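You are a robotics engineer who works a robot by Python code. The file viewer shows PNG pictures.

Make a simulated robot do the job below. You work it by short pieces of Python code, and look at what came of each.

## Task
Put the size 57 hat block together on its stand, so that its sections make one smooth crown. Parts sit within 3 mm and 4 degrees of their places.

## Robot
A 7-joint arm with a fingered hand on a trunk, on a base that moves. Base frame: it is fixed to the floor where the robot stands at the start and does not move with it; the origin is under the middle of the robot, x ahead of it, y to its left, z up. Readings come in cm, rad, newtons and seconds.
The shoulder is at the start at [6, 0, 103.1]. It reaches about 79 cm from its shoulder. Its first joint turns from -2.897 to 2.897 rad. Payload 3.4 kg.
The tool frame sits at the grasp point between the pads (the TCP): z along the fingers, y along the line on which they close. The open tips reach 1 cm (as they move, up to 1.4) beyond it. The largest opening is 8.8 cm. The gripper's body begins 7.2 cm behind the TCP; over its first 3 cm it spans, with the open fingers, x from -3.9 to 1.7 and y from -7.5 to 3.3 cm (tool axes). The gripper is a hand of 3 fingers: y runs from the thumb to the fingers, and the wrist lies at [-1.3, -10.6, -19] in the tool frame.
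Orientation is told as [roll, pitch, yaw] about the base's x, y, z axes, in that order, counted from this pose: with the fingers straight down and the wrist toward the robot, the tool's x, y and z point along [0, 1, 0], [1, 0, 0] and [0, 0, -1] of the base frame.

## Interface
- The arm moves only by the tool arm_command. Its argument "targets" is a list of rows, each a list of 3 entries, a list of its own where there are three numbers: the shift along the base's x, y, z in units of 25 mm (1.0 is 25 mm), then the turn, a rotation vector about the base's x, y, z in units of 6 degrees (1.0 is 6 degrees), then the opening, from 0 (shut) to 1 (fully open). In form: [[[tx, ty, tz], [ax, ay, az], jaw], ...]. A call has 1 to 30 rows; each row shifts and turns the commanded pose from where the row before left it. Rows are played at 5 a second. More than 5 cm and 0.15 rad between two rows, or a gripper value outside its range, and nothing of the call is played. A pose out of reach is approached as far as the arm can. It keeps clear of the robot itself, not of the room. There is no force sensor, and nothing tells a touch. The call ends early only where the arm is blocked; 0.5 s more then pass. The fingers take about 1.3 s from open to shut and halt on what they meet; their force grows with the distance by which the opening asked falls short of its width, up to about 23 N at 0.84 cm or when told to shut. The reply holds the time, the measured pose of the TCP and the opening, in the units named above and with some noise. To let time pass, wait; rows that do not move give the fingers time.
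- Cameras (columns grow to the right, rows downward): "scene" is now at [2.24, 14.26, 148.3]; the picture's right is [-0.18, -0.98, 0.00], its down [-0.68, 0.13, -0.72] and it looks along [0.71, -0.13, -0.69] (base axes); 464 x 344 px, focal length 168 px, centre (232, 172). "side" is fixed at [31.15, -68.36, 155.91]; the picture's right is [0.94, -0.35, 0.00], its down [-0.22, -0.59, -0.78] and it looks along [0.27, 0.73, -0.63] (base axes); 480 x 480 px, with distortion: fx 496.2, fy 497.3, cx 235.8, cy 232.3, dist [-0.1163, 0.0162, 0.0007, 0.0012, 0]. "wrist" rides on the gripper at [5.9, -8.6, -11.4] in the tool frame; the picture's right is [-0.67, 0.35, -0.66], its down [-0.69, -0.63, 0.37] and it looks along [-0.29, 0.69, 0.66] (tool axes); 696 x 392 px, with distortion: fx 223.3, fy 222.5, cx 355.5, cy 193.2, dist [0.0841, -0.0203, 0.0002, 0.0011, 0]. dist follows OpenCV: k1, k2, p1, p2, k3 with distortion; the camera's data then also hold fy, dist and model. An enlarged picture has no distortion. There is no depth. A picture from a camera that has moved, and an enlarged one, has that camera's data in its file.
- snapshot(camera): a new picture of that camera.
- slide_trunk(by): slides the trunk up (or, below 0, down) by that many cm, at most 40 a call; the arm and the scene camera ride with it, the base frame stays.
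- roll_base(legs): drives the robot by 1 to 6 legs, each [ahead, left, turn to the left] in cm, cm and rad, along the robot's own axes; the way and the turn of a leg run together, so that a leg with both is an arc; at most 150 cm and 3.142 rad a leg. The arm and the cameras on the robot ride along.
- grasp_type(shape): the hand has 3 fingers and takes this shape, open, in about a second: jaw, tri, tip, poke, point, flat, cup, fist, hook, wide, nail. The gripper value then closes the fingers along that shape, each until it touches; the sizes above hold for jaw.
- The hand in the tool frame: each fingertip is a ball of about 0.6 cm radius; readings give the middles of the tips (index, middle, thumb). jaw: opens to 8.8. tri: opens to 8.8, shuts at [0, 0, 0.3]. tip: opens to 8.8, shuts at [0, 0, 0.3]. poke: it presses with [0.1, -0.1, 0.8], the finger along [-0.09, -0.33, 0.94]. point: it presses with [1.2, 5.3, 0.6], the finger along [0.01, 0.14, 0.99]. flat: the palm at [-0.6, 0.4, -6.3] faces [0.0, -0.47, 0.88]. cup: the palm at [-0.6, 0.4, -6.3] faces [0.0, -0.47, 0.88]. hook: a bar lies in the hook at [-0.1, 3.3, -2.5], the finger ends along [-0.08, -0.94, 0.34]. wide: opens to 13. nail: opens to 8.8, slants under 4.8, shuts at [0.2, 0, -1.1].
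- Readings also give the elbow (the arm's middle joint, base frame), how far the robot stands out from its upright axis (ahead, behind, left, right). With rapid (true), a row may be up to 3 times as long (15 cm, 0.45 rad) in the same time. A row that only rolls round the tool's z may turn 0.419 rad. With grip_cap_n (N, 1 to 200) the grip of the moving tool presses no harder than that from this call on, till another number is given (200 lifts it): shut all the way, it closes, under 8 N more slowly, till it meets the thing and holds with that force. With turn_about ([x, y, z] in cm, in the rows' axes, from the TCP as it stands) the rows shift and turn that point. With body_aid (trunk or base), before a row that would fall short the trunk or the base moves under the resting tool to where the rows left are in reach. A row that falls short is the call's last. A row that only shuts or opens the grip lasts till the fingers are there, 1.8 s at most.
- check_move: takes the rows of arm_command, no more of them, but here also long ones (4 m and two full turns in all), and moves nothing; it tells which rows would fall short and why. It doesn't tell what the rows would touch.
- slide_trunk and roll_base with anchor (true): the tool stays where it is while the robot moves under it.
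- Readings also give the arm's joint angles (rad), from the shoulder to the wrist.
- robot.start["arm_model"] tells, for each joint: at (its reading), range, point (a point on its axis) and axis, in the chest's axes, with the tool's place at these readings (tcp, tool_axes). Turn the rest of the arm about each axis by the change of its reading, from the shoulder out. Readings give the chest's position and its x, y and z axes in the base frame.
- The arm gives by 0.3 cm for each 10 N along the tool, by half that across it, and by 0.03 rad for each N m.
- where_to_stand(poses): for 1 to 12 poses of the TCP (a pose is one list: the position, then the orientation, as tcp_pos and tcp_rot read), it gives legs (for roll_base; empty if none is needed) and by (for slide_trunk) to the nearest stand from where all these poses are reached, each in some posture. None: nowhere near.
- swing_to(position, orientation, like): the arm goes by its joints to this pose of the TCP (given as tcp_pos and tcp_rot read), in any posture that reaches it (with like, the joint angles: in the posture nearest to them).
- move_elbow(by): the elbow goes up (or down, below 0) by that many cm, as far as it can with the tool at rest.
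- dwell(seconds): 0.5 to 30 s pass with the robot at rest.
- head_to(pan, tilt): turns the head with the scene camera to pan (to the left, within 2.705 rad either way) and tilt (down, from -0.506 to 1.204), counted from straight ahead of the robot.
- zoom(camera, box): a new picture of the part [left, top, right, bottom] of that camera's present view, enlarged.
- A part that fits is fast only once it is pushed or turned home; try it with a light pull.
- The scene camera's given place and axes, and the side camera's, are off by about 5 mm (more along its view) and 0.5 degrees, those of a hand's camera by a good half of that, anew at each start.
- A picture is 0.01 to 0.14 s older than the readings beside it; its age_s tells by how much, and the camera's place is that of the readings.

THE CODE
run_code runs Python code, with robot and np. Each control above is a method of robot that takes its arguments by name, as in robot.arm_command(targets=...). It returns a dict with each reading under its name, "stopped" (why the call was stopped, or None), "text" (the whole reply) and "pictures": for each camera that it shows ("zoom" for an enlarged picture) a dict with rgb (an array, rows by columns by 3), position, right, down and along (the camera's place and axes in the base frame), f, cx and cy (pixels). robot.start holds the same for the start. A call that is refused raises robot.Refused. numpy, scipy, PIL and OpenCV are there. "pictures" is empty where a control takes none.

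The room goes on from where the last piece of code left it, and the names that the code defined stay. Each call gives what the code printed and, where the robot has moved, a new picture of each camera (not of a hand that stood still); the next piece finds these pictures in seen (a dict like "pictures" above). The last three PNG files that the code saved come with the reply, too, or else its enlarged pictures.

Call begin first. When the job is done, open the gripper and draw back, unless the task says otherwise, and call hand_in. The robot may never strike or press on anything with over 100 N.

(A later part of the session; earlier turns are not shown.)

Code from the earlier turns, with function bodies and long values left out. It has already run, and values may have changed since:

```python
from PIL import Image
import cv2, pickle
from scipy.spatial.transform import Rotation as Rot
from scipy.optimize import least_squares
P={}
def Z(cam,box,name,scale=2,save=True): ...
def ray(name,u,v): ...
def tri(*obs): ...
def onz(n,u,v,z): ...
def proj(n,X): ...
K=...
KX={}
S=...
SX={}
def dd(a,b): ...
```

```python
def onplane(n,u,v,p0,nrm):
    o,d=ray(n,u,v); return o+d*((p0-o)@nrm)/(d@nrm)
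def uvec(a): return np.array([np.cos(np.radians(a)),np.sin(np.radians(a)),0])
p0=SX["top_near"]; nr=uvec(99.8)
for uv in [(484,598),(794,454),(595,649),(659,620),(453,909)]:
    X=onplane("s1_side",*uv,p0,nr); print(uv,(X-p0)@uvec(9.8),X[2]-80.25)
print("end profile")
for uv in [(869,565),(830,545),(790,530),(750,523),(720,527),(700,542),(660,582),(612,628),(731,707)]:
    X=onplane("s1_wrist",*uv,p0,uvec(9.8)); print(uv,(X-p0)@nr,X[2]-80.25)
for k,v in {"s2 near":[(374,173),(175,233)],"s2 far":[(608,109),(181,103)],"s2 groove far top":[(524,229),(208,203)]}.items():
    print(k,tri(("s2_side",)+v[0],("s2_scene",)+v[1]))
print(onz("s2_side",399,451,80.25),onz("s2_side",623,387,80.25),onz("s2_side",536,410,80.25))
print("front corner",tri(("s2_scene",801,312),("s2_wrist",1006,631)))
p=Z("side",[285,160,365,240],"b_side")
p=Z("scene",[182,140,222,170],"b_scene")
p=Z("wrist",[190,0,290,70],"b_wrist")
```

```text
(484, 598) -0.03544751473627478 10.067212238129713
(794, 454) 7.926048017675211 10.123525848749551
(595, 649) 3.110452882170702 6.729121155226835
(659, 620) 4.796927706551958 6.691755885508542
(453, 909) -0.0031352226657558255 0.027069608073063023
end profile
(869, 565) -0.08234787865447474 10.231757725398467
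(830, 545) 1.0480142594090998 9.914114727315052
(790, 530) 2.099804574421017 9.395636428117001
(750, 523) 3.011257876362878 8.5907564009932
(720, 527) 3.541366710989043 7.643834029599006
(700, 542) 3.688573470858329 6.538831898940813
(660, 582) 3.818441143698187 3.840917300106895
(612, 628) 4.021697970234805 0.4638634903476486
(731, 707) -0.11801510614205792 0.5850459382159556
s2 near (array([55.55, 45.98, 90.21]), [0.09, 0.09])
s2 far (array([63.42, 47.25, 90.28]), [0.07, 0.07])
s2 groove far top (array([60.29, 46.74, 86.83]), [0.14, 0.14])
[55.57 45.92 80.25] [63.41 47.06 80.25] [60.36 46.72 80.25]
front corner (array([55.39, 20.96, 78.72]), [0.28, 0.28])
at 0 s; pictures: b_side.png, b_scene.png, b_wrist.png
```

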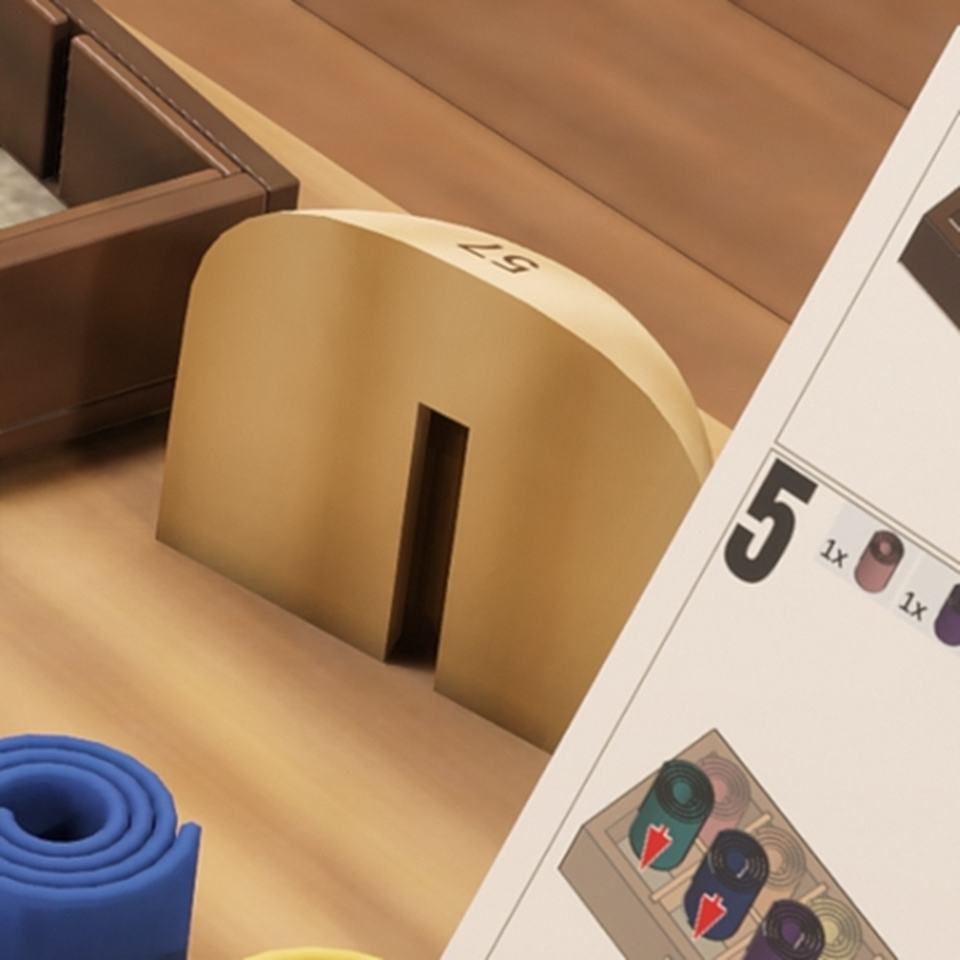

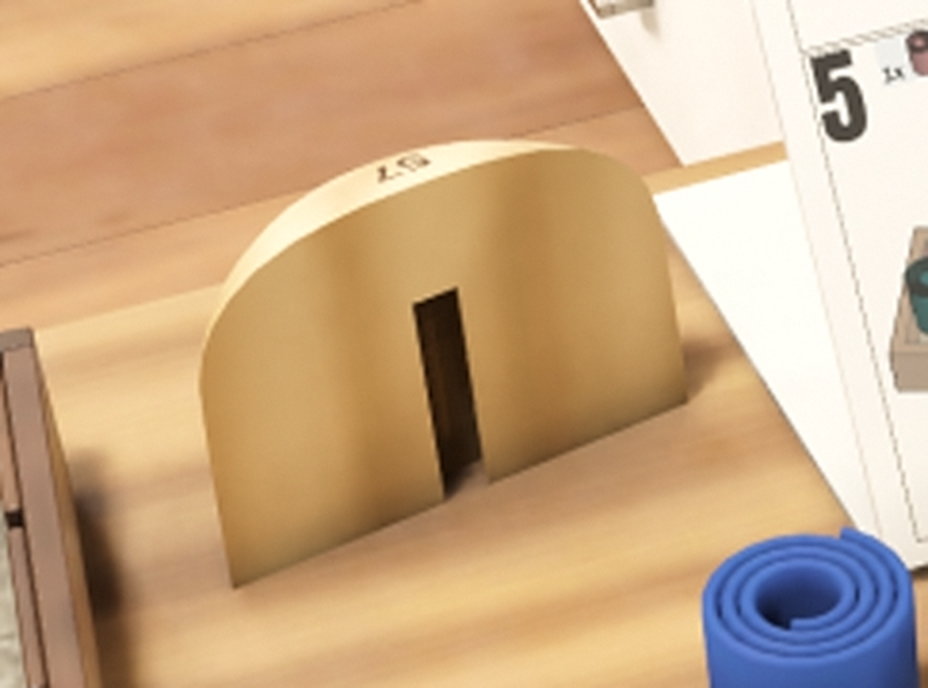

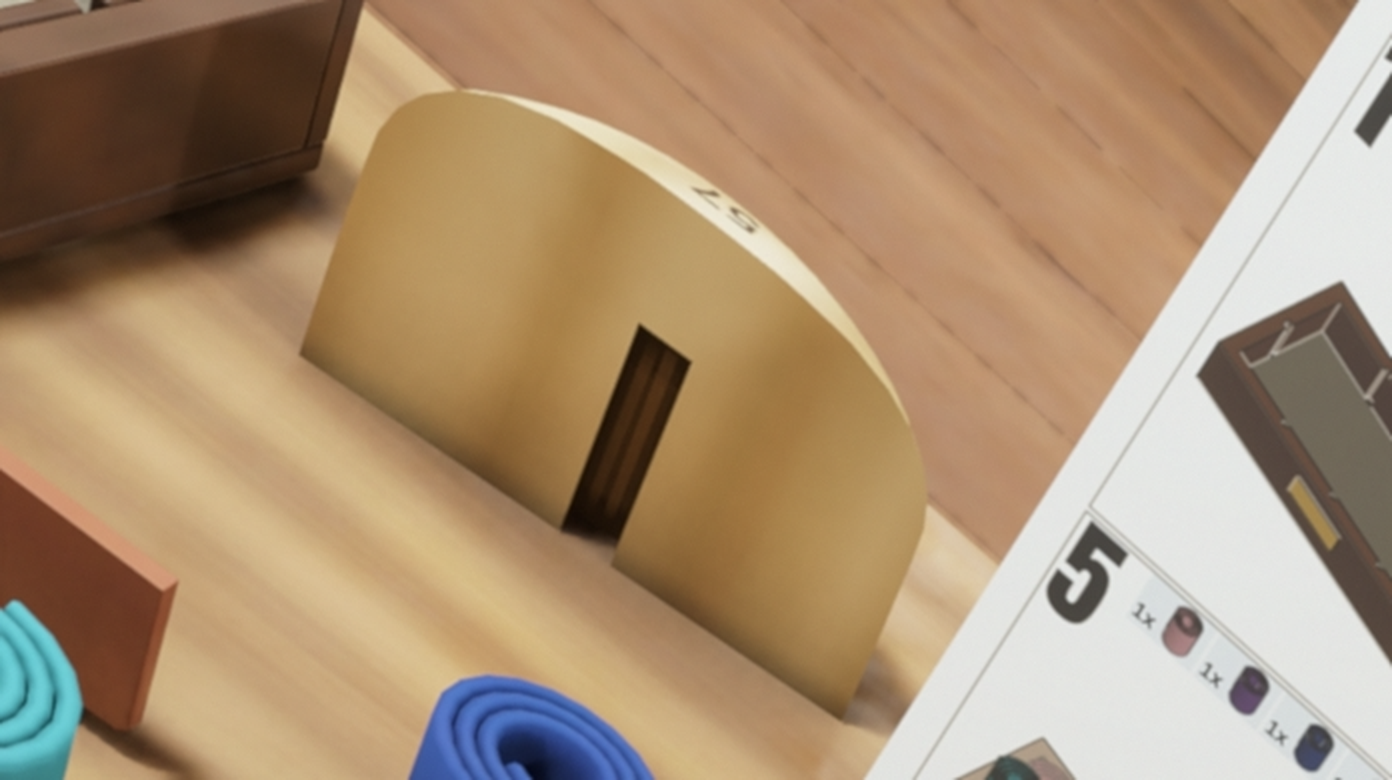

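```python
B={"left":[(156,538),(234,588),(299,354)],"gl0":[(386,662),(444,499),(562,529)],"gr0":[(434,690),(487,484),(612,565)],"glt":[(419,402),(413,303),(639,323)],"grt":[(469,428),(457,287),(692,361)]}
BX={}
for k,v in B.items():
    X,e=tri(*[(n,)+uv for n,uv in zip(["b_side","b_scene","b_wrist"],v)]); BX[k]=X; print(k,X,e)
BX["right"],e=tri(("b_scene",687,402),("b_wrist",842,719)); print(BX["right"],e)
print(dd(BX["left"],BX["right"]),dd(BX["left"],BX["gr0"]),dd(BX["glt"],BX["grt"]))
a=dd(BX["left"],BX["right"])[1]; t=uvec(a); nr=uvec(a+90); p0=(BX["gl0"]+BX["gr0"])/2
for uv in [(156,538),(170,420),(182,335),(192,285),(205,252),(225,229),(250,216),(300,212),(350,223),(400,243),(450,268),(500,295),(550,327),(600,362),(650,410),(680,447),(700,485)]:
    X=onplane("b_side",*uv,p0,nr); print(uv,round((X-p0)@t,2),round(X[2]-p0[2],2))
def showpts(name,pts,out,r=3):
    p=P[name]; im=cv2.resize(p["rgb"],None,fx=p["scale"],fy=p["scale"],interpolation=cv2.INTER_CUBIC).copy()
    for u,v in proj(name,np.array(pts)): cv2.circle(im,(int(round(u)),int(round(v))),r,(255,0,255),-1)
    Image.fromarray(im).save(out+".png")
```

```text
left [82.86 23.97 80.1 ] [0.23, 0.29, 0.45]
gl0 [85.52 18.22 80.1 ] [0.21, 0.28, 0.44]
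gr0 [86.03 17.03 80.05] [0.21, 0.29, 0.44]
glt [85.46 18.19 86.83] [0.22, 0.25, 0.41]
grt [85.99 17.02 86.82] [0.21, 0.26, 0.41]
[89.75 11.41 79.13] [0.19, 0.19]
(np.float64(14.35), np.float64(-61.3)) (np.float64(7.63), np.float64(-65.5)) (np.float64(1.29), np.float64(-65.8))
(156, 538) -6.88 0.52
(170, 420) -6.81 3.68
(182, 335) -6.72 5.92
(192, 285) -6.6 7.24
(205, 252) -6.36 8.17
(225, 229) -5.93 8.92
(250, 216) -5.36 9.49
(300, 212) -4.18 10.08
(350, 223) -2.97 10.32
(400, 243) -1.76 10.35
(450, 268) -0.54 10.27
(500, 295) 0.67 10.14
(550, 327) 1.89 9.9
(600, 362) 3.11 9.6
(650, 410) 4.36 9.0
(680, 447) 5.14 8.46
(700, 485) 5.71 7.79
at 0 s; pictures: none, as the robot has not moved
```

```python
kc=np.mean([KX[k] for k in "ABCD"],0); kc[2]=86.36; ka=17.9
def kf(X): d=X-kc; return np.array([d@uvec(ka),d@uvec(ka+90),d[2]])
print(kc)
for k in KX: print(k,kf(KX[k]))
print("-y tongue",[kf(onz("k_side",*uv,86.36)) for uv in [(562,883),(673,794),(527,833),(463,881)]])
print("near tongue",[kf(onz("k_side",*uv,86.36)) for uv in [(198,716),(298,805),(326,757),(128,583)]])
print("+y tongue",[kf(onz("k_scene",*uv,86.36)) for uv in [(327,385),(366,416),(386,403),(423,436),(320,347)]])
print("+y tongue",[kf(onz("k_wrist",*uv,86.36)) for uv in [(500,381),(530,400),(517,451)]])
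print("plate rim")
for uv in [(203,355),(215,410),(260,465),(330,503),(420,524),(500,526),(600,503),(680,460),(726,380),(700,305),(632,251),(345,219),(270,248),(220,298)]:
    print(kf(onz("k_scene",*uv,86.36)))
a=-65.5; t=uvec(a); nr=uvec(a+90); p0=onz("b_side",410,676,80.25)
for uv in [(156,538),(170,420),(182,335),(192,285),(205,252),(225,229),(250,216),(300,212),(350,223),(400,243),(450,268),(500,295),(550,327),(600,362),(650,410),(680,447),(700,485)]:
    X=onplane("b_side",*uv,p0,nr); print(uv,round((X-p0)@t,2),round(X[2]-p0[2],2))
```

```text
[ 66.27 -27.56  86.36]
A [-2.79  3.96 10.03]
B [-2.74 -3.93 10.03]
C [ 2.76 -3.99 10.11]
D [ 2.77  3.97 10.01]
A0 [-2.8   3.96  0.03]
B0 [-2.76 -3.99 -0.05]
tA0 [-3.88  1.17  0.02]
tB0 [-3.81 -1.16 -0.06]
tAtop [-3.8   0.92  6.66]
-y tongue [array([-1.41, -5.1 ,  0.  ]), array([ 1.51, -5.14,  0.  ]), array([-1.12, -4.07,  0.  ]), array([-2.73, -4.02,  0.  ])]
near tongue [array([-3.87,  1.16,  0.  ]), array([-3.84, -1.21,  0.  ]), array([-2.72, -0.84,  0.  ]), array([-2.78,  3.96,  0.  ])]
+y tongue [array([0.68, 5.27, 0.  ]), array([-1.28,  5.11, -0.  ]), array([-1.09,  4.04,  0.  ]), array([-3.06,  4.03,  0.  ]), array([2.44, 4.15, 0.  ])]
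+y tongue [array([-0.63,  5.04,  0.  ]), array([-0.69,  4.01,  0.  ]), array([-2.48,  3.93,  0.  ])]
plate rim
[4.14 8.2  0.  ]
[1.54 9.64 0.  ]
[-1.48 10.01  0.  ]
[-4.14  9.09  0.  ]
[-6.41  7.05  0.  ]
[-7.78  4.72 -0.  ]
[-8.58  0.93  0.  ]
[-8.31 -3.05  0.  ]
[-6.   -7.58  0.  ]
[-2.46 -9.84  0.  ]
[ 1.13 -9.91  0.  ]
[ 7.92 -1.55  0.  ]
[ 7.9   2.14 -0.  ]
[6.43 5.65 0.  ]
(156, 538) -7.0 0.04
(170, 420) -6.93 3.21
(182, 335) -6.83 5.47
(192, 285) -6.7 6.8
(205, 252) -6.45 7.75
(225, 229) -6.0 8.53
(250, 216) -5.4 9.13
(300, 212) -4.15 9.79
(350, 223) -2.89 10.1
(400, 243) -1.62 10.2
(450, 268) -0.35 10.19
(500, 295) 0.92 10.13
(550, 327) 2.19 9.96
(600, 362) 3.45 9.72
(650, 410) 4.75 9.2
(680, 447) 5.56 8.7
(700, 485) 6.14 8.07
at 0 s; pictures: none, as the robot has not moved
```

```python
p=Z("scene",[100,70,400,292],"w_scene",scale=3)
p=Z("side",[0,0,480,480],"w_side",scale=2)
```

```text
at 0 s; pictures: w_scene.png, w_side.png
```

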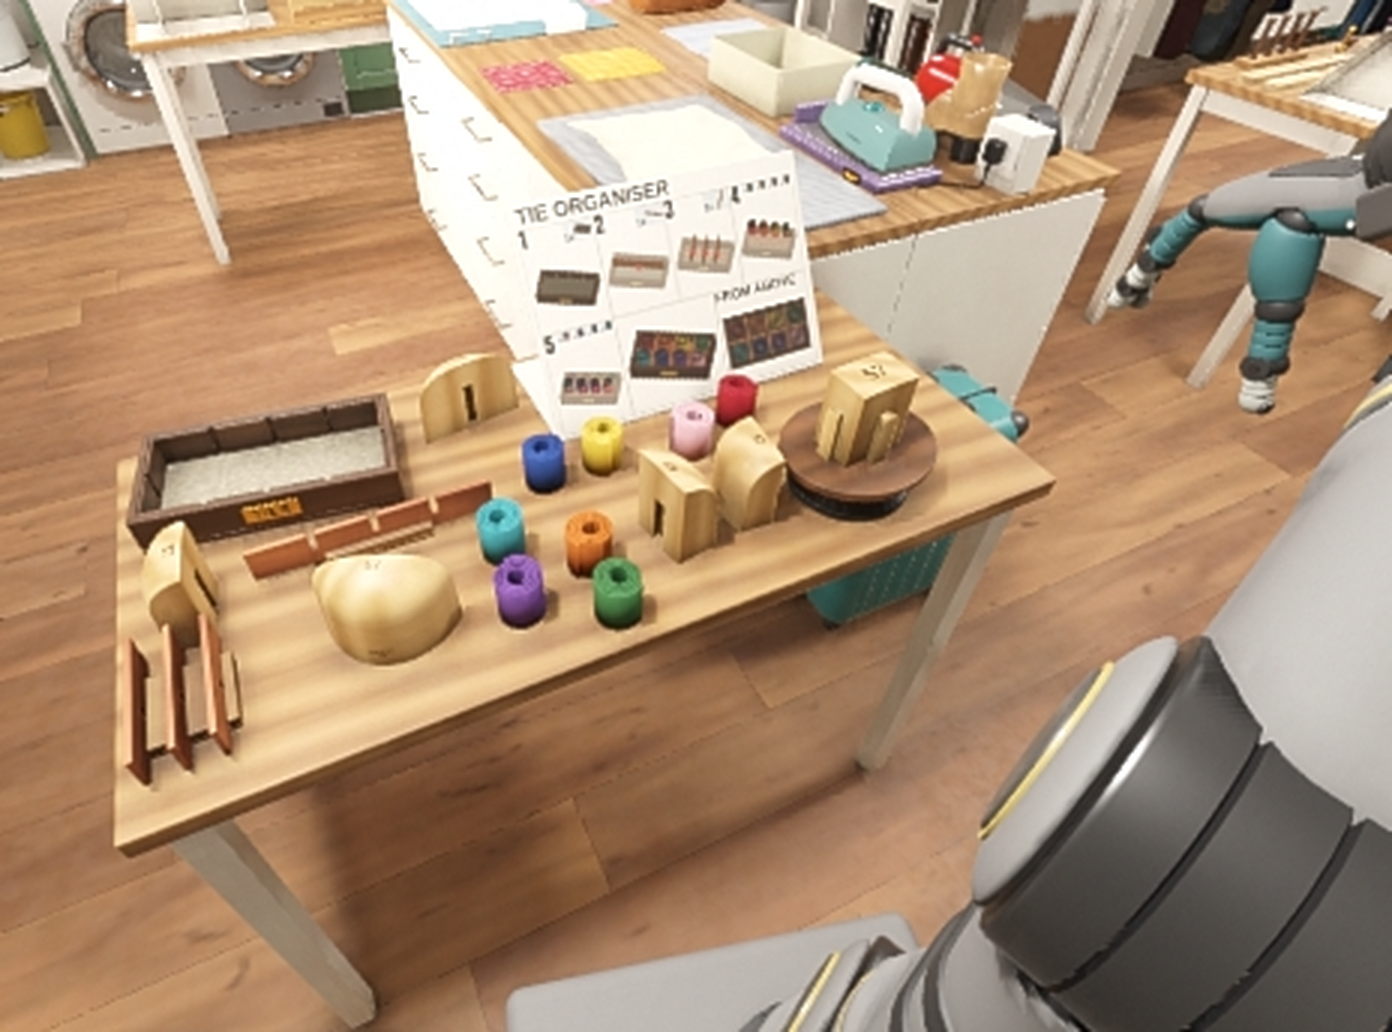

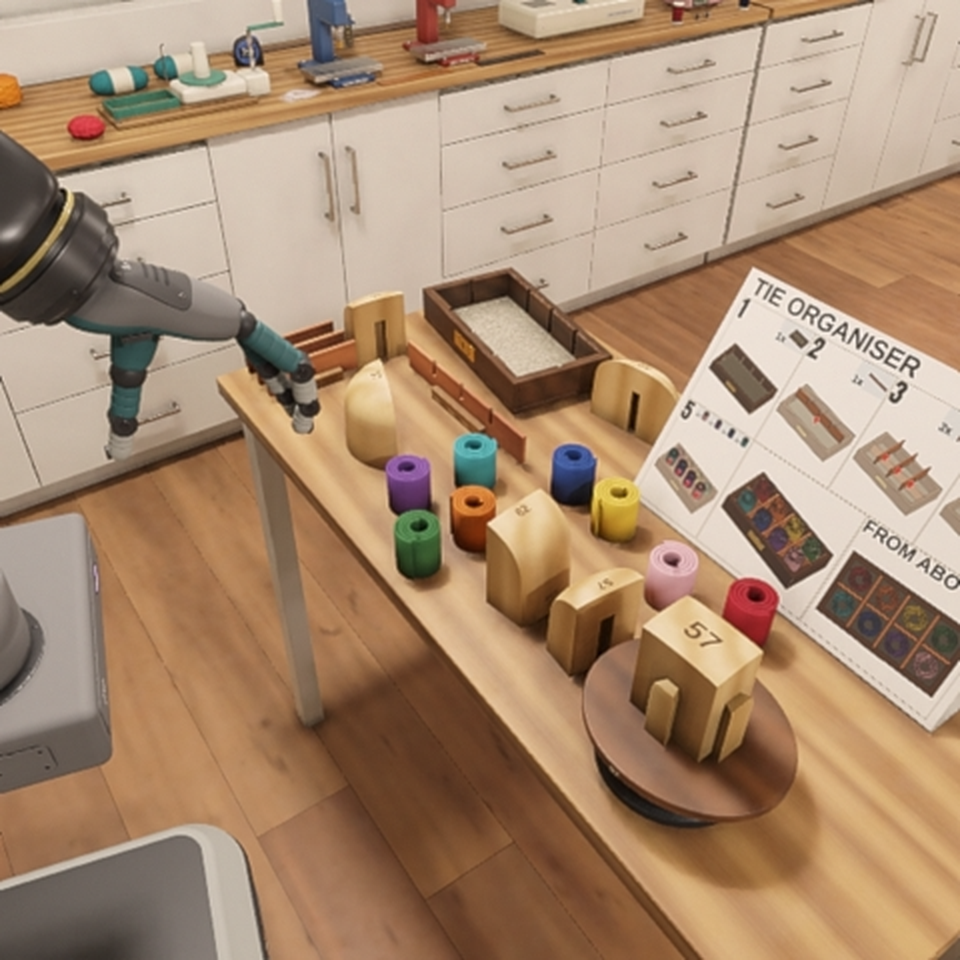

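```python
TZ=80.25
print("table FL",onz("w_scene",114,845,TZ),"FR",onz("w_scene",1053,478,TZ),"BL",onz("w_scene",118,463,TZ))
print("sheet bl",tri(("w_scene",559,440),("w_side",637,497)),"br",tri(("w_scene",823,362),("w_side",931,731)),"tl",tri(("w_scene",508,203),("w_side",752,268)))
print("shelf FL",tri(("w_scene",510,992),("w_side",80,514)),"FR",tri(("w_scene",903,914),("w_side",103,712)))
print("legs",onz("w_scene",362,1025,0),onz("w_scene",868,770,0))
print("base",onz("w_side",215,826,30),onz("w_side",215,826,20))
for n,uv in dict(purple=(518,575),green=(617,577),orange=(589,528),cyan=(500,515),blue=(543,446),yellow=(602,431),pink=(692,414),red=(737,387)).items(): print(n,onz("w_scene",*uv,TZ+5.5))
AM=robot.start["arm_model"]
AT=np.array(AM["at"]); RNG=np.array(AM["range"]); PT=np.array(AM["point"]); AX=np.array(AM["axis"]); AX=AX/np.linalg.norm(AX,axis=1)[:,None]
R0=np.array([[0,1,0],[1,0,0],[0,0,-1.]]).T
def fk(q,full=False):
    R=np.eye(3); t=np.zeros(3); pts=[]
    for i in range(7):
        pts.append(R@PT[i]+t)
        Ri=Rot.from_rotvec(AX[i]*(q[i]-AT[i])).as_matrix()
        t=t+R@(PT[i]-Ri@PT[i]); R=R@Ri
    p=R@np.array(AM["tcp"])+t; Rt=R@np.array(AM["tool_axes"]).T
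    return (p,Rt,pts) if full else (p,Rt)
def Rtool(rpy): return Rot.from_euler("xyz",rpy).as_matrix()@R0
def Ryaw(d): return Rtool([0,0,np.radians(d)])
def ik(p,R,base=(0,0,0),cz=103.1,q0=None,n=12,seed=0):
    Rb=Rot.from_euler("z",base[2]).as_matrix()
    pl=Rb.T@(np.array(p)-np.array([base[0],base[1],cz])); Rl=Rb.T@R
    rs=np.random.RandomState(seed); out=[]
    mid=RNG.mean(1); half=(RNG[:,1]-RNG[:,0])/2
    for k in range(n):
        s=np.array(q0) if (q0 is not None and k==0) else mid+half*rs.uniform(-.7,.7,7)
        def f(q):
            a,b=fk(q); return np.r_[a-pl,20*Rot.from_matrix(b@Rl.T).as_rotvec(),0.3*((q-mid)/half)**3]
        r=least_squares(f,np.clip(s,RNG[:,0]+1e-3,RNG[:,1]-1e-3),bounds=(RNG[:,0],RNG[:,1]),max_nfev=60)
        if np.linalg.norm(r.fun[:6])<0.1: out.append((float(np.min(np.minimum(r.x-RNG[:,0],RNG[:,1]-r.x))),r.x,fk(r.x,True)[2][3]))
    return sorted(out,key=lambda a:-a[0])
import time; t0=time.time()
for nm,p,y in [("S1 pick",[64.5,-13.8,87],9.8),("far",[70.5,-26.2,93],-72),("near",[62,-29,93],108),("end",[68,-34,97],108)]:
    for base in [(0,0,0),(15,-15,0.14),(15,-30,0.14),(15,-45,0.14)]:
        o=ik(p,Ryaw(y),base,n=5)
        print(nm,base,[(round(a,2),b,c) for a,b,c in o[:1]])
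print(time.time()-t0)
```

```text
table FL [35.59 50.97 80.25] FR [ 61.53 -53.35  80.25] BL [86.33 63.37 80.25]
sheet bl (array([80.89,  6.84, 79.58]), [0.12, 0.12]) br (array([ 90.09, -33.95,  80.64]), [0.01, 0.01]) tl (array([ 93.57,   9.99, 107.13]), [0.12, 0.12])
shelf FL (array([17.21, 18.56, 86.67]), [0.01, 0.01]) FR (array([17.41, -9.65, 86.43]), [0.6, 0.6])
legs [38.14 48.1   0.  ] [ 62.68 -48.3    0.  ]
base [21.26 12.23 30.  ] [20.48 18.63 20.  ]
purple [53.86 14.52 85.75]
green [51.73  4.58 85.75]
orange [58.95  6.3  85.75]
cyan [62.69 15.65 85.75]
blue [73.25  9.59 85.75]
yellow [74.68  2.07 85.75]
pink [75.84 -9.73 85.75]
red [ 80.2  -17.02  85.75]
S1 pick (0, 0, 0) [(1.16, array([ 0.49,  0.88,  0.25,  1.19,  0.25,  0.54, -0.73]), array([26.03, -9.66, 14.12]))]
S1 pick (15, -15, 0.14) [(0.42, array([ 0.41,  0.28,  0.2 ,  2.15,  0.86,  0.13, -1.09]), array([15.99, -3.6 , 24.08]))]
S1 pick (15, -30, 0.14) [(0.51, array([-0.39,  0.35, -0.19,  2.06, -0.48,  0.12,  0.65]), array([17.43,  3.92, 23.38]))]
S1 pick (15, -45, 0.14) [(0.87, array([-0.8 ,  0.59, -0.32,  1.69, -0.44,  0.35,  0.93]), array([18.84, 11.64, 19.79]))]
far (0, 0, 0) []
far (15, -15, 0.14) [(1.03, array([-0.46,  0.73, -0.92,  1.54, -0.04,  0.82,  1.19]), array([24.2 ,  5.87, 18.1 ]))]
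far (15, -30, 0.14) [(0.96, array([-0.75,  0.8 , -0.93,  1.44, -0.03,  1.05,  1.44]), array([22.64, 11.7 , 16.7 ]))]
far (15, -45, 0.14) [(0.61, array([-0.82,  1.02, -0.87,  0.99,  0.06,  1.4 ,  1.63]), array([23.92, 15.26, 11.76]))]
near (0, 0, 0) []
near (15, -15, 0.14) [(0.32, array([ 1.11,  0.99,  0.93,  1.09, -0.18,  1.68, -2.07]), array([ 18.76, -19.34,  12.5 ]))]
near (15, -30, 0.14) [(0.63, array([ 1.06,  0.89,  1.1 ,  1.46, -0.15,  1.38, -1.78]), array([ 19.19, -16.98,  15.2 ]))]
near (15, -45, 0.14) [(0.84, array([ 0.74,  0.85,  1.08,  1.5 , -0.09,  1.17, -1.55]), array([ 23.39, -11.69,  15.95]))]
end (0, 0, 0) []
end (15, -15, 0.14) []
end (15, -30, 0.14) [(0.28, array([ 0.77,  1.01,  0.86,  0.84, -0.09,  1.73, -1.88]), array([ 24.64, -14.27,  11.95]))]
end (15, -45, 0.14) [(0.53, array([ 0.59,  0.94,  0.93,  1.04, -0.06,  1.48, -1.63]), array([ 26.05, -10.08,  13.79]))]
12.545970916748047
at 0 s; pictures: none, as the robot has not moved
```

```python
r=robot.head_to(pan=-1.5,tilt=1.0)
print(r["text"])
Image.fromarray(r["pictures"]["scene"]["rgb"]).resize((928,688),Image.LANCZOS).save("a.png")
r=robot.head_to(pan=1.4,tilt=1.0)
Image.fromarray(r["pictures"]["scene"]["rgb"]).resize((928,688),Image.LANCZOS).save("b.png")
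r=robot.head_to(pan=-2.4,tilt=1.0)
Image.fromarray(r["pictures"]["scene"]["rgb"]).resize((928,688),Image.LANCZOS).save("c.png")
r=robot.head_to(pan=-0.3,tilt=0.9)
for i in range(6):
    r=robot.dwell(seconds=0.5); print(r["tcp_pos"],r["tcp_rot"],r["robot x, y, heading"],r["chest position"],r["joint angles"])
r=robot.snapshot(camera="wrist"); print(r.keys(), {k:v for k,v in r["pictures"]["wrist"].items() if k!="rgb"})
r=robot.snapshot(camera="wrist"); print({k:v for k,v in r["pictures"]["wrist"].items() if k!="rgb"})
```

```text
clock: 1.9
tcp_pos: [31.98, -23.16, 123.84]
tcp_rot: [0.0, -0.001, 0.001]
gripper_width: 8.78
shape: jaw
fingertips: [[0.44, 4.95, 0.25], [-0.93, 4.9, 0.27], [0.01, -4.94, 0.12]]
joint angles: [0.897, -0.101, -0.096, 1.332, 0.52, 1.527, -0.915]
elbow: [6.33, -0.87, 129.44]
trunk travel left (down, up): [-50.4, 8.6]
robot x, y, heading: [-0.28, 0.23, 0.001]
stands out: [38.4, 27.0, 27.4, 29.4]
chest position: [-0.04, 0.08, 103.09]
chest axes: [[1.0, 0.0, 0.0007], [0.0, 1.0, -0.0002], [-0.0007, 0.0002, 1.0]]
head pan, tilt: [-1.499, 1.0]
Traceback (most recent call last):
  File "code13", line 3, in <module>
    Image.fromarray(r["pictures"]["scene"]["rgb"]).resize((928,688),Image.LANCZOS).save("a.png")
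                    ~~~~~~~~~~~~~^^^^^^^^^
KeyError: 'scene'
at 2 s; pictures: scene, wrist, side
```

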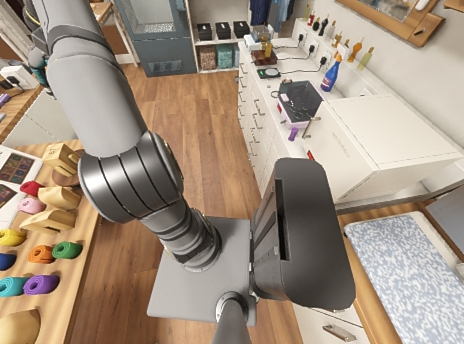

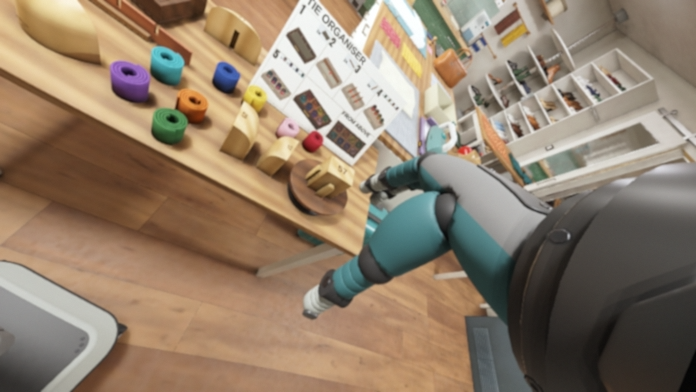

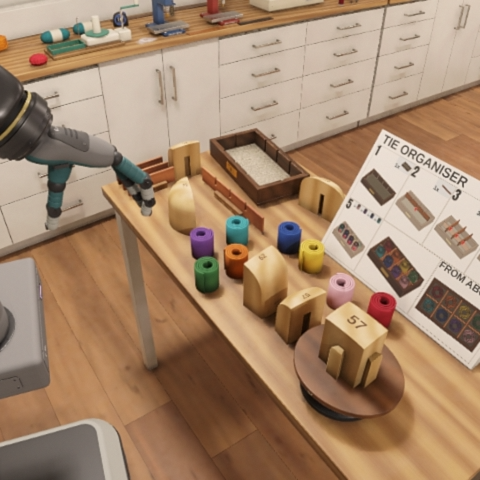

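```python
def keep(name,p,scale=1):
    p=dict(p); p["scale"]=scale; P[name]=p
keep("t",seen["scene"]); print({k:v for k,v in seen["scene"].items() if k!="rgb"})
U=uvec(14); V=uvec(104)
for uv,z in [((238,108),0),((262,198),0),((146,77),0),((195,74),0),((240,45),90),((295,160),90),((343,225),90),((390,340),90)]:
    X=onz("t",*uv,z); print(uv,X,X@U,X@V)
r=robot.head_to(pan=1.4,tilt=1.0)
r=robot.snapshot(camera="scene"); keep("t2",r["pictures"]["scene"])
Image.fromarray(r["pictures"]["scene"]["rgb"]).resize((928,688),Image.LANCZOS).save("b.png")
r=robot.head_to(pan=-0.3,tilt=0.9)
print({k:v for k,v in seen["wrist"].items() if k!="rgb"})
```

```text
{'position': array([ -5.59,   8.69, 146.43]), 'right': array([-1.  , -0.07, -0.  ]), 'down': array([-0.06,  0.84, -0.54]), 'along': array([ 0.04, -0.54, -0.84]), 'f': 167.6, 'cx': 232.0, 'cy': 172.0, 'age_s': 0.098}
(238, 108) [   0.66 -190.      0.  ] -45.32713781057632 -184.51015256186375
(262, 198) [-29.04 -58.01   0.  ] -42.213000617408824 -49.25995749512373
(146, 77) [ 154.77 -258.89    0.  ] 87.54509919217676 -288.646349053083
(195, 74) [  76.7  -273.79    0.  ] 8.183658492016303 -284.2143594508168
(240, 45) [  -0.64 -145.18   90.  ] -35.738175416671986 -140.70904616174303
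(295, 160) [-28.84 -35.3   90.  ] -36.524088017828696 -27.276413495414165
(343, 225) [-41.25  -9.21  90.  ] -42.25087798222678 1.0424844785208986
(390, 340) [-44.79  18.25  90.  ] -39.04410528828785 28.540068692585116
{'position': array([ 23.52, -17.24, 135.04]), 'right': array([ 0.35, -0.67,  0.66]), 'down': array([-0.63, -0.69, -0.37]), 'along': array([ 0.69, -0.29, -0.66]), 'f': 223.3, 'cx': 355.5, 'cy': 193.2, 'fy': 222.5, 'dist': array([ 0.08, -0.02,  0.  ,  0.  ,  0.  ]), 'model': 'radial', 'age_s': 0.087}
at 7 s; pictures: scene, wrist, side, b.png
```

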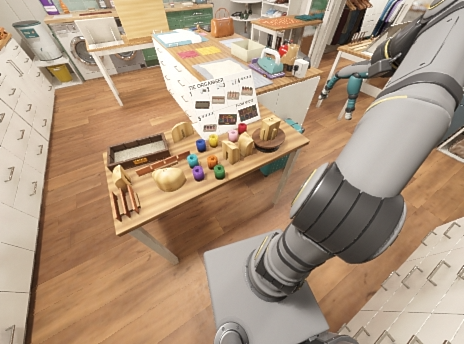

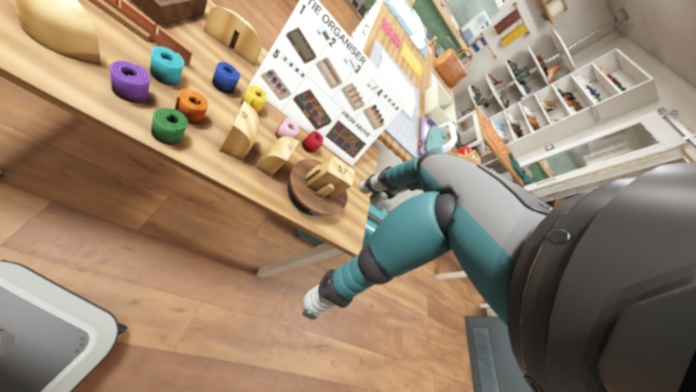

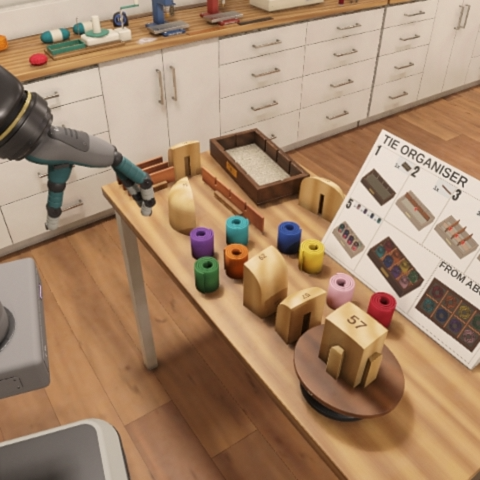

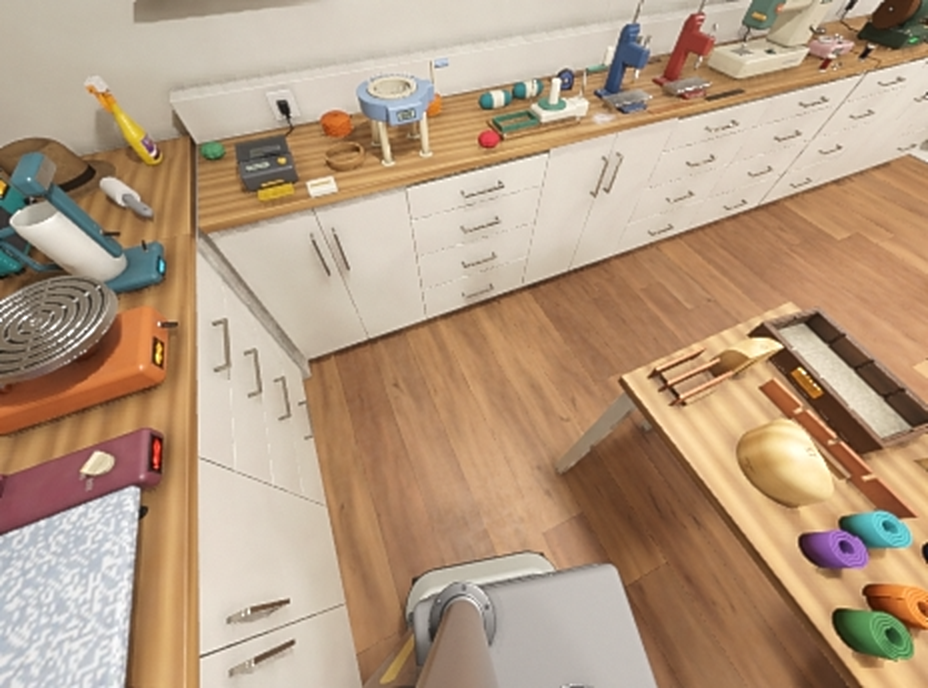

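```python
LAST={}
def upd(r):
    global LAST
    if "tcp_pos" in r: LAST={k:v for k,v in r.items() if k!="pictures"}
    if r.get("stopped"): print("STOPPED:",r["stopped"])
    return r
def rd(): return upd(robot.dwell(seconds=0.5))
def pose(): return np.array(LAST["tcp_pos"],float), Rtool(LAST["tcp_rot"])
def st():
    print("tcp",LAST["tcp_pos"],"rot deg",np.degrees(LAST["tcp_rot"]),"w",LAST["gripper_width"],"q",LAST["joint angles"],"elbow",LAST["elbow"],"base",LAST["robot x, y, heading"],"cz",LAST["chest position"][2])
def base_to(u,v,h=14,**kw):
    x,y,th=LAST["robot x, y, heading"]; T=u*U+v*V
    d=Rot.from_euler("z",-th).apply(T-np.array([x,y,0]))
    legs=[[float(d[0]),float(d[1]),0.]]
    dh=np.radians(h)-th
    if abs(dh)>0.02: legs.append([0.,0.,float(dh)])
    r=upd(robot.roll_base(legs=legs,**kw)); 
    x,y,th=LAST["robot x, y, heading"]; print("base u,v,h",np.array([x,y,0])@U,np.array([x,y,0])@V,np.degrees(th))
    return r
rd()
r=base_to(9,0); print(r["text"])
r=base_to(10,-33); st()
r=upd(robot.head_to(pan=-0.2,tilt=0.85))
```

```text
base u,v,h 9.221395928472843 -0.29976178933357 14.2666490987575
clock: 9.3
tcp_pos: [45.78, -12.76, 123.89]
tcp_rot: [-0.001, -0.001, 0.247]
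gripper_width: 8.79
shape: jaw
fingertips: [[0.44, 4.95, 0.25], [-0.93, 4.9, 0.27], [0.01, -4.94, 0.12]]
joint angles: [0.897, -0.101, -0.096, 1.332, 0.52, 1.527, -0.915]
elbow: [15.34, 2.57, 129.35]
trunk travel left (down, up): [-50.4, 8.6]
robot x, y, heading: [9.02, 1.94, 0.249]
stands out: [38.4, 28.0, 27.1, 29.4]
chest position: [9.05, 1.83, 102.94]
chest axes: [[0.9699, 0.2435, 0.0007], [-0.2435, 0.9699, -0.0002], [-0.0007, 0.0001, 1.0]]
head pan, tilt: [-0.298, 0.901]
base u,v,h 10.277171518732478 -32.15130394827796 14.209353319244416
tcp [54.08, -43.3, 124.01] rot deg [-0.06 -0.11 14.27] w 8.79 q [0.897, -0.101, -0.096, 1.332, 0.52, 1.527, -0.915] elbow [23.67, -28.08, 129.3] base [17.75, -28.71, 0.248] cz 102.94
at 13 s; pictures: scene, wrist, side
```

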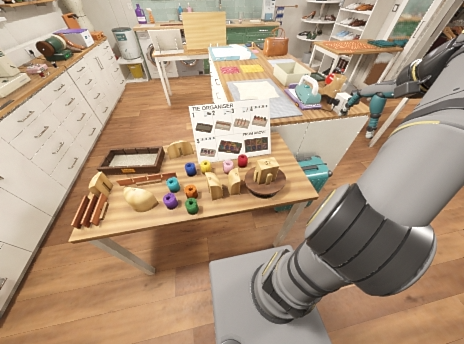

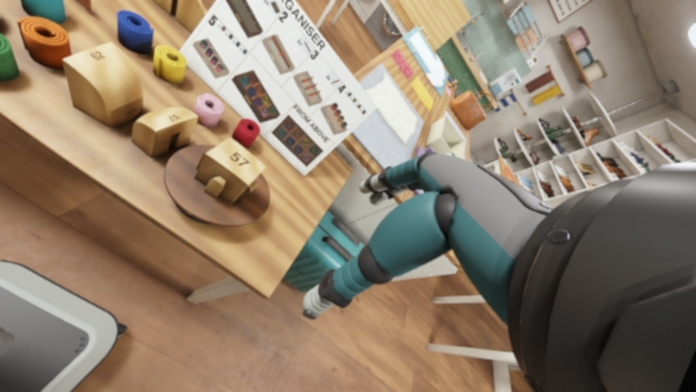

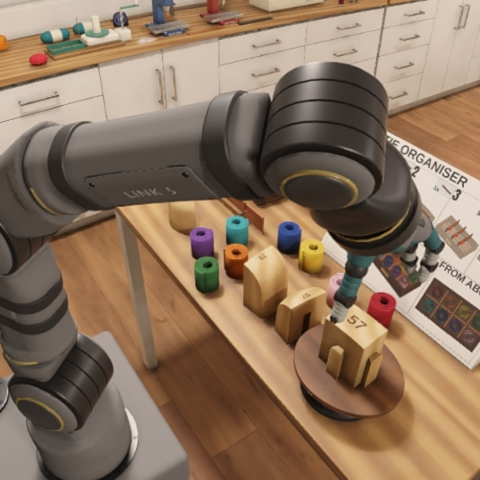

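```python
JAW=1.0
def rows_for(dp,rv,jaw,step=2.5,rstep=0.09,nmin=1):
    n=max(nmin,int(np.ceil(np.linalg.norm(dp)/step)),int(np.ceil(np.linalg.norm(rv)/rstep)))
    return [[list(map(float,dp/n/2.5)),list(map(float,np.degrees(rv)/n/6)),float(jaw)] for _ in range(n)]
def play(rows,**kw):
    r=None
    for i in range(0,len(rows),30):
        r=upd(robot.arm_command(targets=rows[i:i+30],**kw))
        if r.get("stopped"): break
    return r
def move(p,R=None,step=2.5,rstep=0.09,fix=1,check=True,tol=0.06,**kw):
    p=np.array(p,float); p0,Rc=pose()
    if R is None: R=Rc
    dp=p-p0; rv=Rot.from_matrix(R@Rc.T).as_rotvec()
    if check and (np.linalg.norm(dp)>4 or np.linalg.norm(rv)>0.1):
        c=robot.check_move(targets=[[list(map(float,dp/2.5)),list(map(float,np.degrees(rv)/6)),float(JAW)]])
        if "short" in c["text"] and "no row" not in c["text"].lower(): print("CHECK:",c["text"])
    r=play(rows_for(dp,rv,JAW,step,rstep),**kw)
    for k in range(fix):
        if r.get("stopped"): break
        p0,Rc=pose(); dp=p-p0; rv=Rot.from_matrix(R@Rc.T).as_rotvec()
        if np.linalg.norm(dp)<tol and np.linalg.norm(rv)<0.003: break
        if np.linalg.norm(dp)>1.0 or np.linalg.norm(rv)>0.06: print("far off",dp,rv); break
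        r=play(rows_for(dp,rv,JAW),**kw)
    p0,Rc=pose(); print("err",p-p0,np.degrees(Rot.from_matrix(R@Rc.T).as_rotvec()))
    return r
def chk(p,R):
    p0,Rc=pose(); dp=np.array(p)-p0; rv=Rot.from_matrix(R@Rc.T).as_rotvec()
    c=robot.check_move(targets=[[list(map(float,dp/2.5)),list(map(float,np.degrees(rv)/6)),float(JAW)]]); print(c["text"]); return c
c=chk([56,-36,106],Ryaw(14)); print(c.keys())
c=chk([56,-36,106],Ryaw(170))
```

```text
every row is in reach
fingertips at the last pose, as now bent (base frame): [[60.7, -34.3, 105.9], [61.1, -35.6, 105.8], [51.2, -37.2, 106.0]]
dict_keys(['stopped', 'text', 'every row is in reach', 'fingertips at the last pose, as now bent (base frame)', 'pictures'])
would fall short: row 1 (row 1: joint 6 at its end (1 is at the shoulder); short by 7.5 cm and 1.03 rad; the last pose is in reach with the trunk moved by 5.0 cm; with body_aid the robot looks for a place from which the rows are in reach)
fingertips at the last pose, as now bent (base frame): [[51.2, -35.6, 105.9], [51.3, -34.2, 105.8], [61.0, -36.8, 106.0]]
at 13 s; pictures: scene, wrist, side
```

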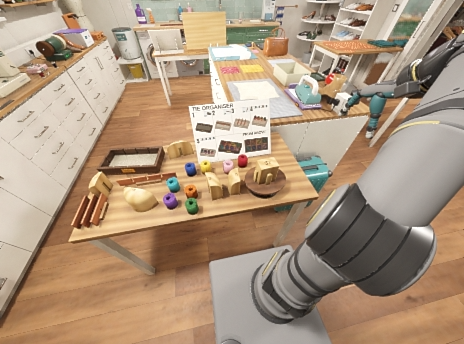

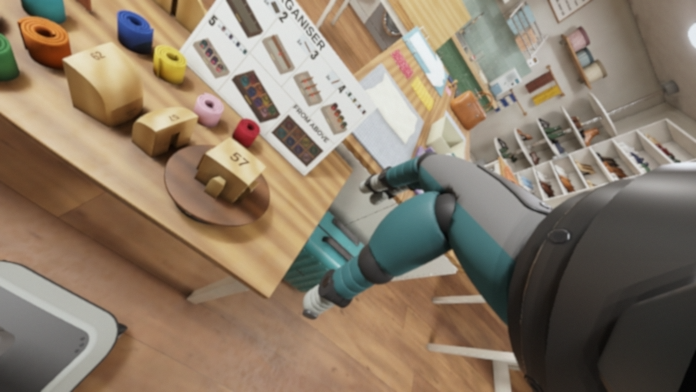

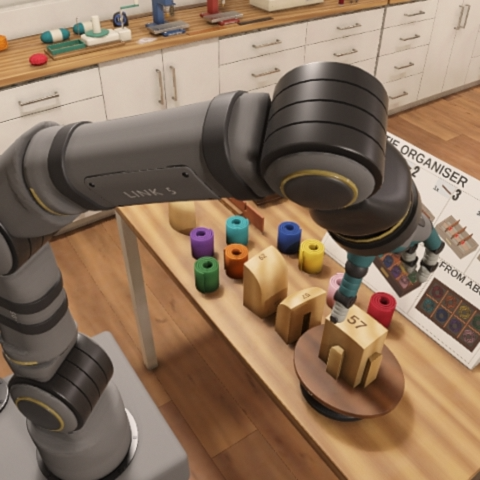

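```python
def fullproj(p,X):
    X=np.atleast_2d(X)-np.array(p["position"]); z=X@np.array(p["along"])
    x=X@np.array(p["right"])/z; y=X@np.array(p["down"])/z
    if "dist" in p:
        k1,k2,p1,p2,k3=p["dist"]; r2=x*x+y*y; g=1+k1*r2+k2*r2**2+k3*r2**3
        x,y=x*g+2*p1*x*y+p2*(r2+2*x*x), y*g+p1*(r2+2*y*y)+2*p2*x*y
    return np.stack([x*p["f"]+p["cx"],y*p.get("fy",p["f"])+p["cy"]],1)
def look(cam,X,rad,name,scale=2,save=True):
    p=robot.snapshot(camera=cam)["pictures"][cam]; H,W=p["rgb"].shape[:2]
    X=np.array(X,float); c=fullproj(p,X)[0]
    z=(X-np.array(p["position"]))@np.array(p["along"])
    h=rad/z*p["f"]; w=h*W/H
    w=min(w,W/2); h=min(h,H/2)
    c[0]=np.clip(c[0],w,W-w); c[1]=np.clip(c[1],h,H-h)
    q=Z(cam,[c[0]-w,c[1]-h,c[0]+w,c[1]+h],name,scale,save)
    q["tcp"],q["R"]=pose(); q["head"]=LAST["head pan, tilt"]; q["chest"]=(LAST["chest position"],LAST["chest axes"])
    return q
KM=kc+np.array([0,0,5.5])
move([55,-38,103],Ryaw(14)); st()
look("wrist",KM,8,"c1");
look("scene",KM,9,"c1s");
```

```text
err [-0.16  0.03  0.02] [-0.03  0.11  0.25]
tcp [55.16, -38.03, 102.98] rot deg [ 0.   -0.11 13.75] w 8.79 q [0.78, -0.288, -0.045, 2.196, 0.604, 0.857, -1.136] elbow [19.45, -25.53, 129.0] base [17.74, -28.69, 0.248] cz 102.94
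at 16 s; pictures: scene, wrist, side, c1.png, c1s.png
```

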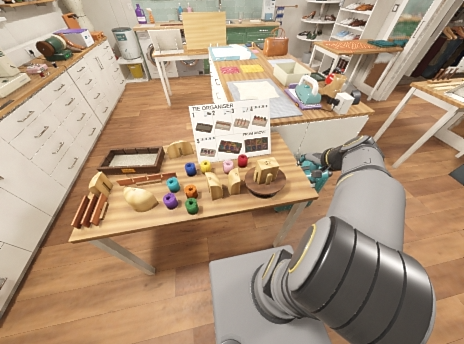

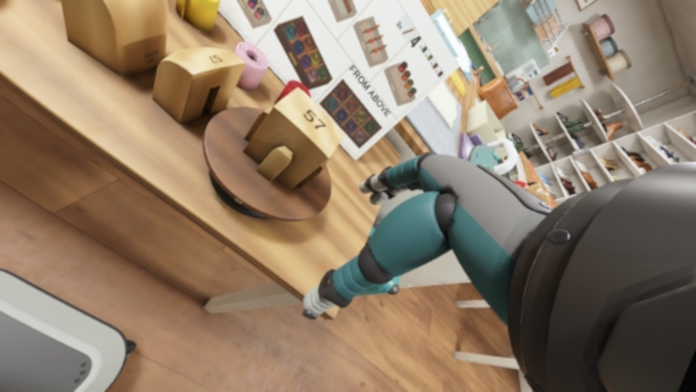

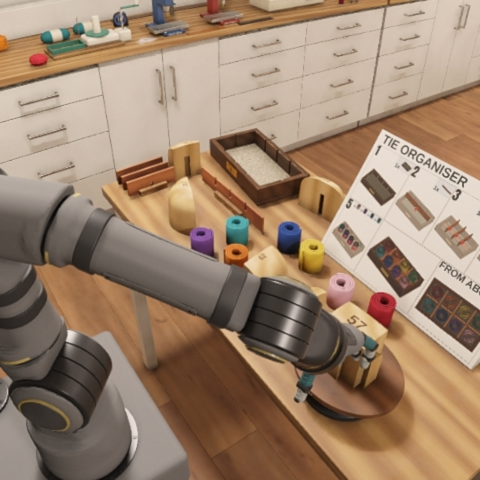

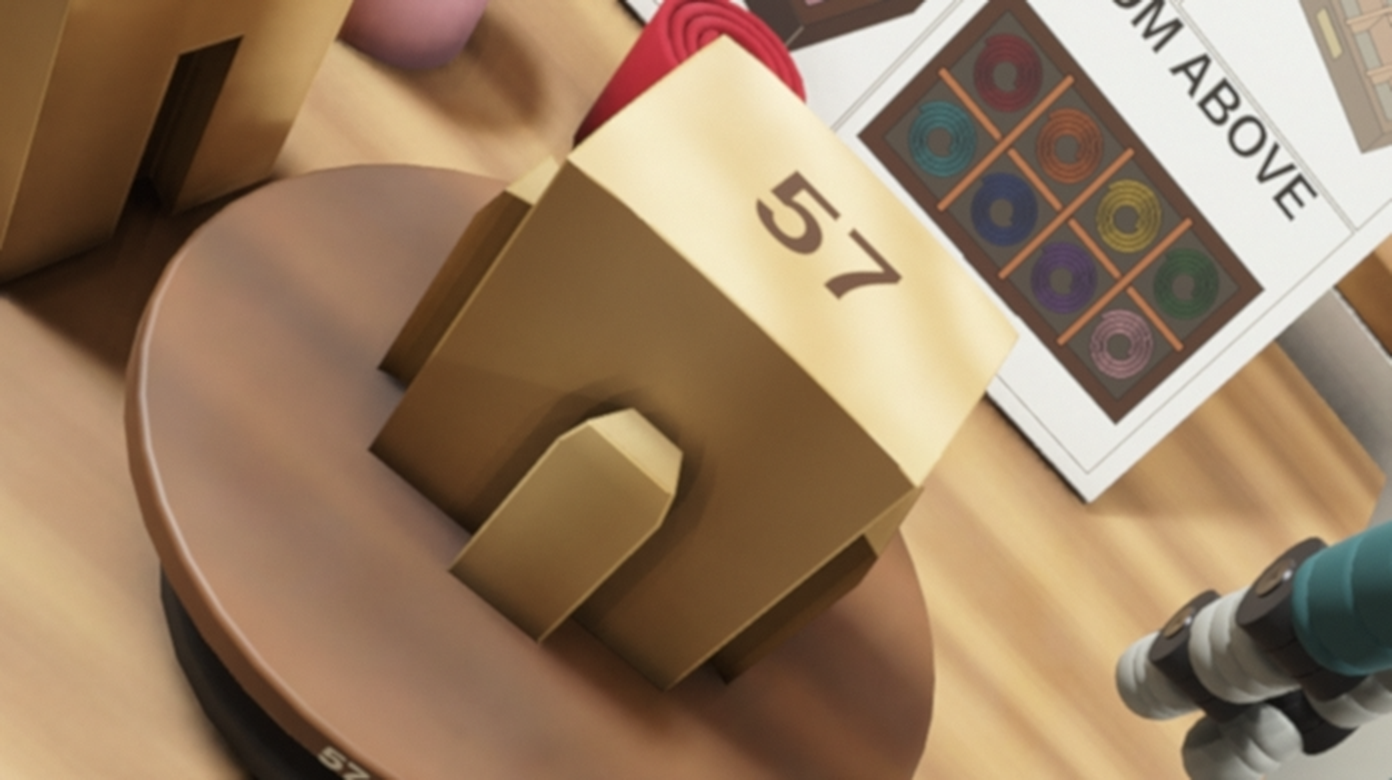

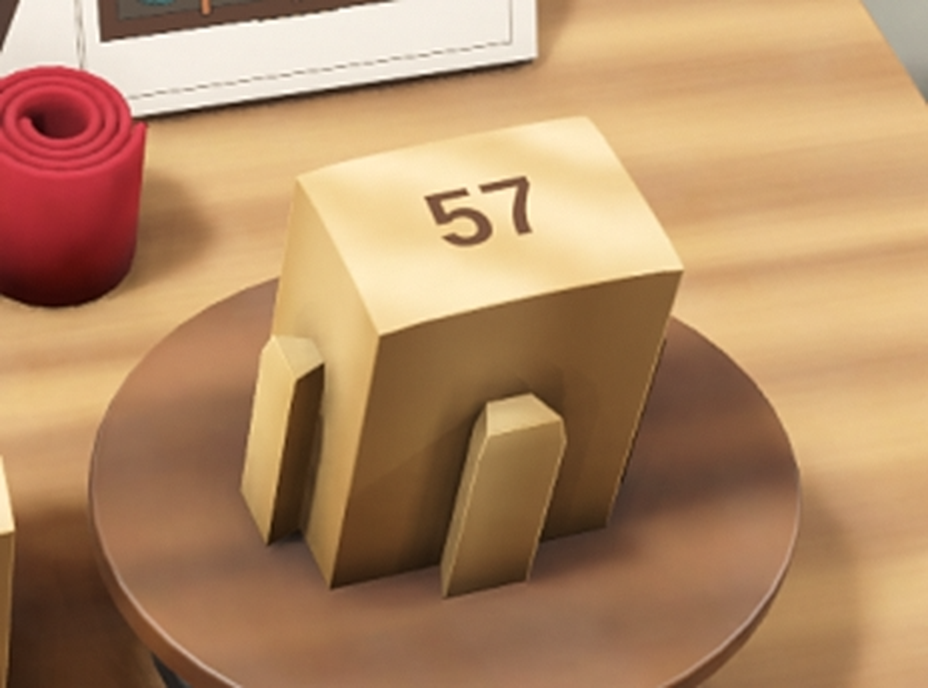

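```python
move([72,-36,105],Ryaw(90)); st()
look("wrist",KM,8.5,"c2");
move([62,-28,107],Ryaw(10),fix=0); st()
move([66,-17,104],Ryaw(-72)); st()
look("wrist",KM,8.5,"c3");
```

```text
err [0.22 0.09 0.1 ] [-0.46  0.06 -0.07]
tcp [71.78, -36.09, 104.9] rot deg [-0.06 -0.46 90.07] w 8.79 q [0.733, 1.129, 1.005, 0.23, -0.239, 1.988, -1.597] elbow [45.93, -36.09, 112.22] base [17.74, -28.69, 0.248] cz 102.92
CHECK: would fall short: row 1 (row 1: joint 6 at its end (1 is at the shoulder); short by 12.7 cm and 1.379 rad; another posture of the arm reaches the last pose; with body_aid the robot looks for a place from which the rows are in reach)
fingertips at the last pose, as now bent (base frame): [[67.0, -26.6, 107.0], [67.3, -28.0, 106.9], [57.3, -28.9, 107.1]]
err [-9.91  8.    1.85] [ -0.36   0.15 -78.52]
tcp [71.91, -36.0, 105.15] rot deg [ 0.11 -0.34 88.52] w 8.79 q [0.672, 1.148, 0.794, 0.122, -0.063, 2.021, -1.6] elbow [46.42, -35.19, 111.72] base [17.74, -28.69, 0.248] cz 102.97
err [ 0.02  0.06 -0.09] [0.   0.   0.02]
tcp [65.98, -17.06, 104.09] rot deg [  0.     0.   -72.02] w 8.79 q [0.332, 0.436, 0.749, 1.435, -0.897, 1.632, 1.969] elbow [36.6, -26.05, 125.81] base [17.74, -28.69, 0.248] cz 102.92
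at 32 s; pictures: scene, wrist, side, c2.png, c3.png
```

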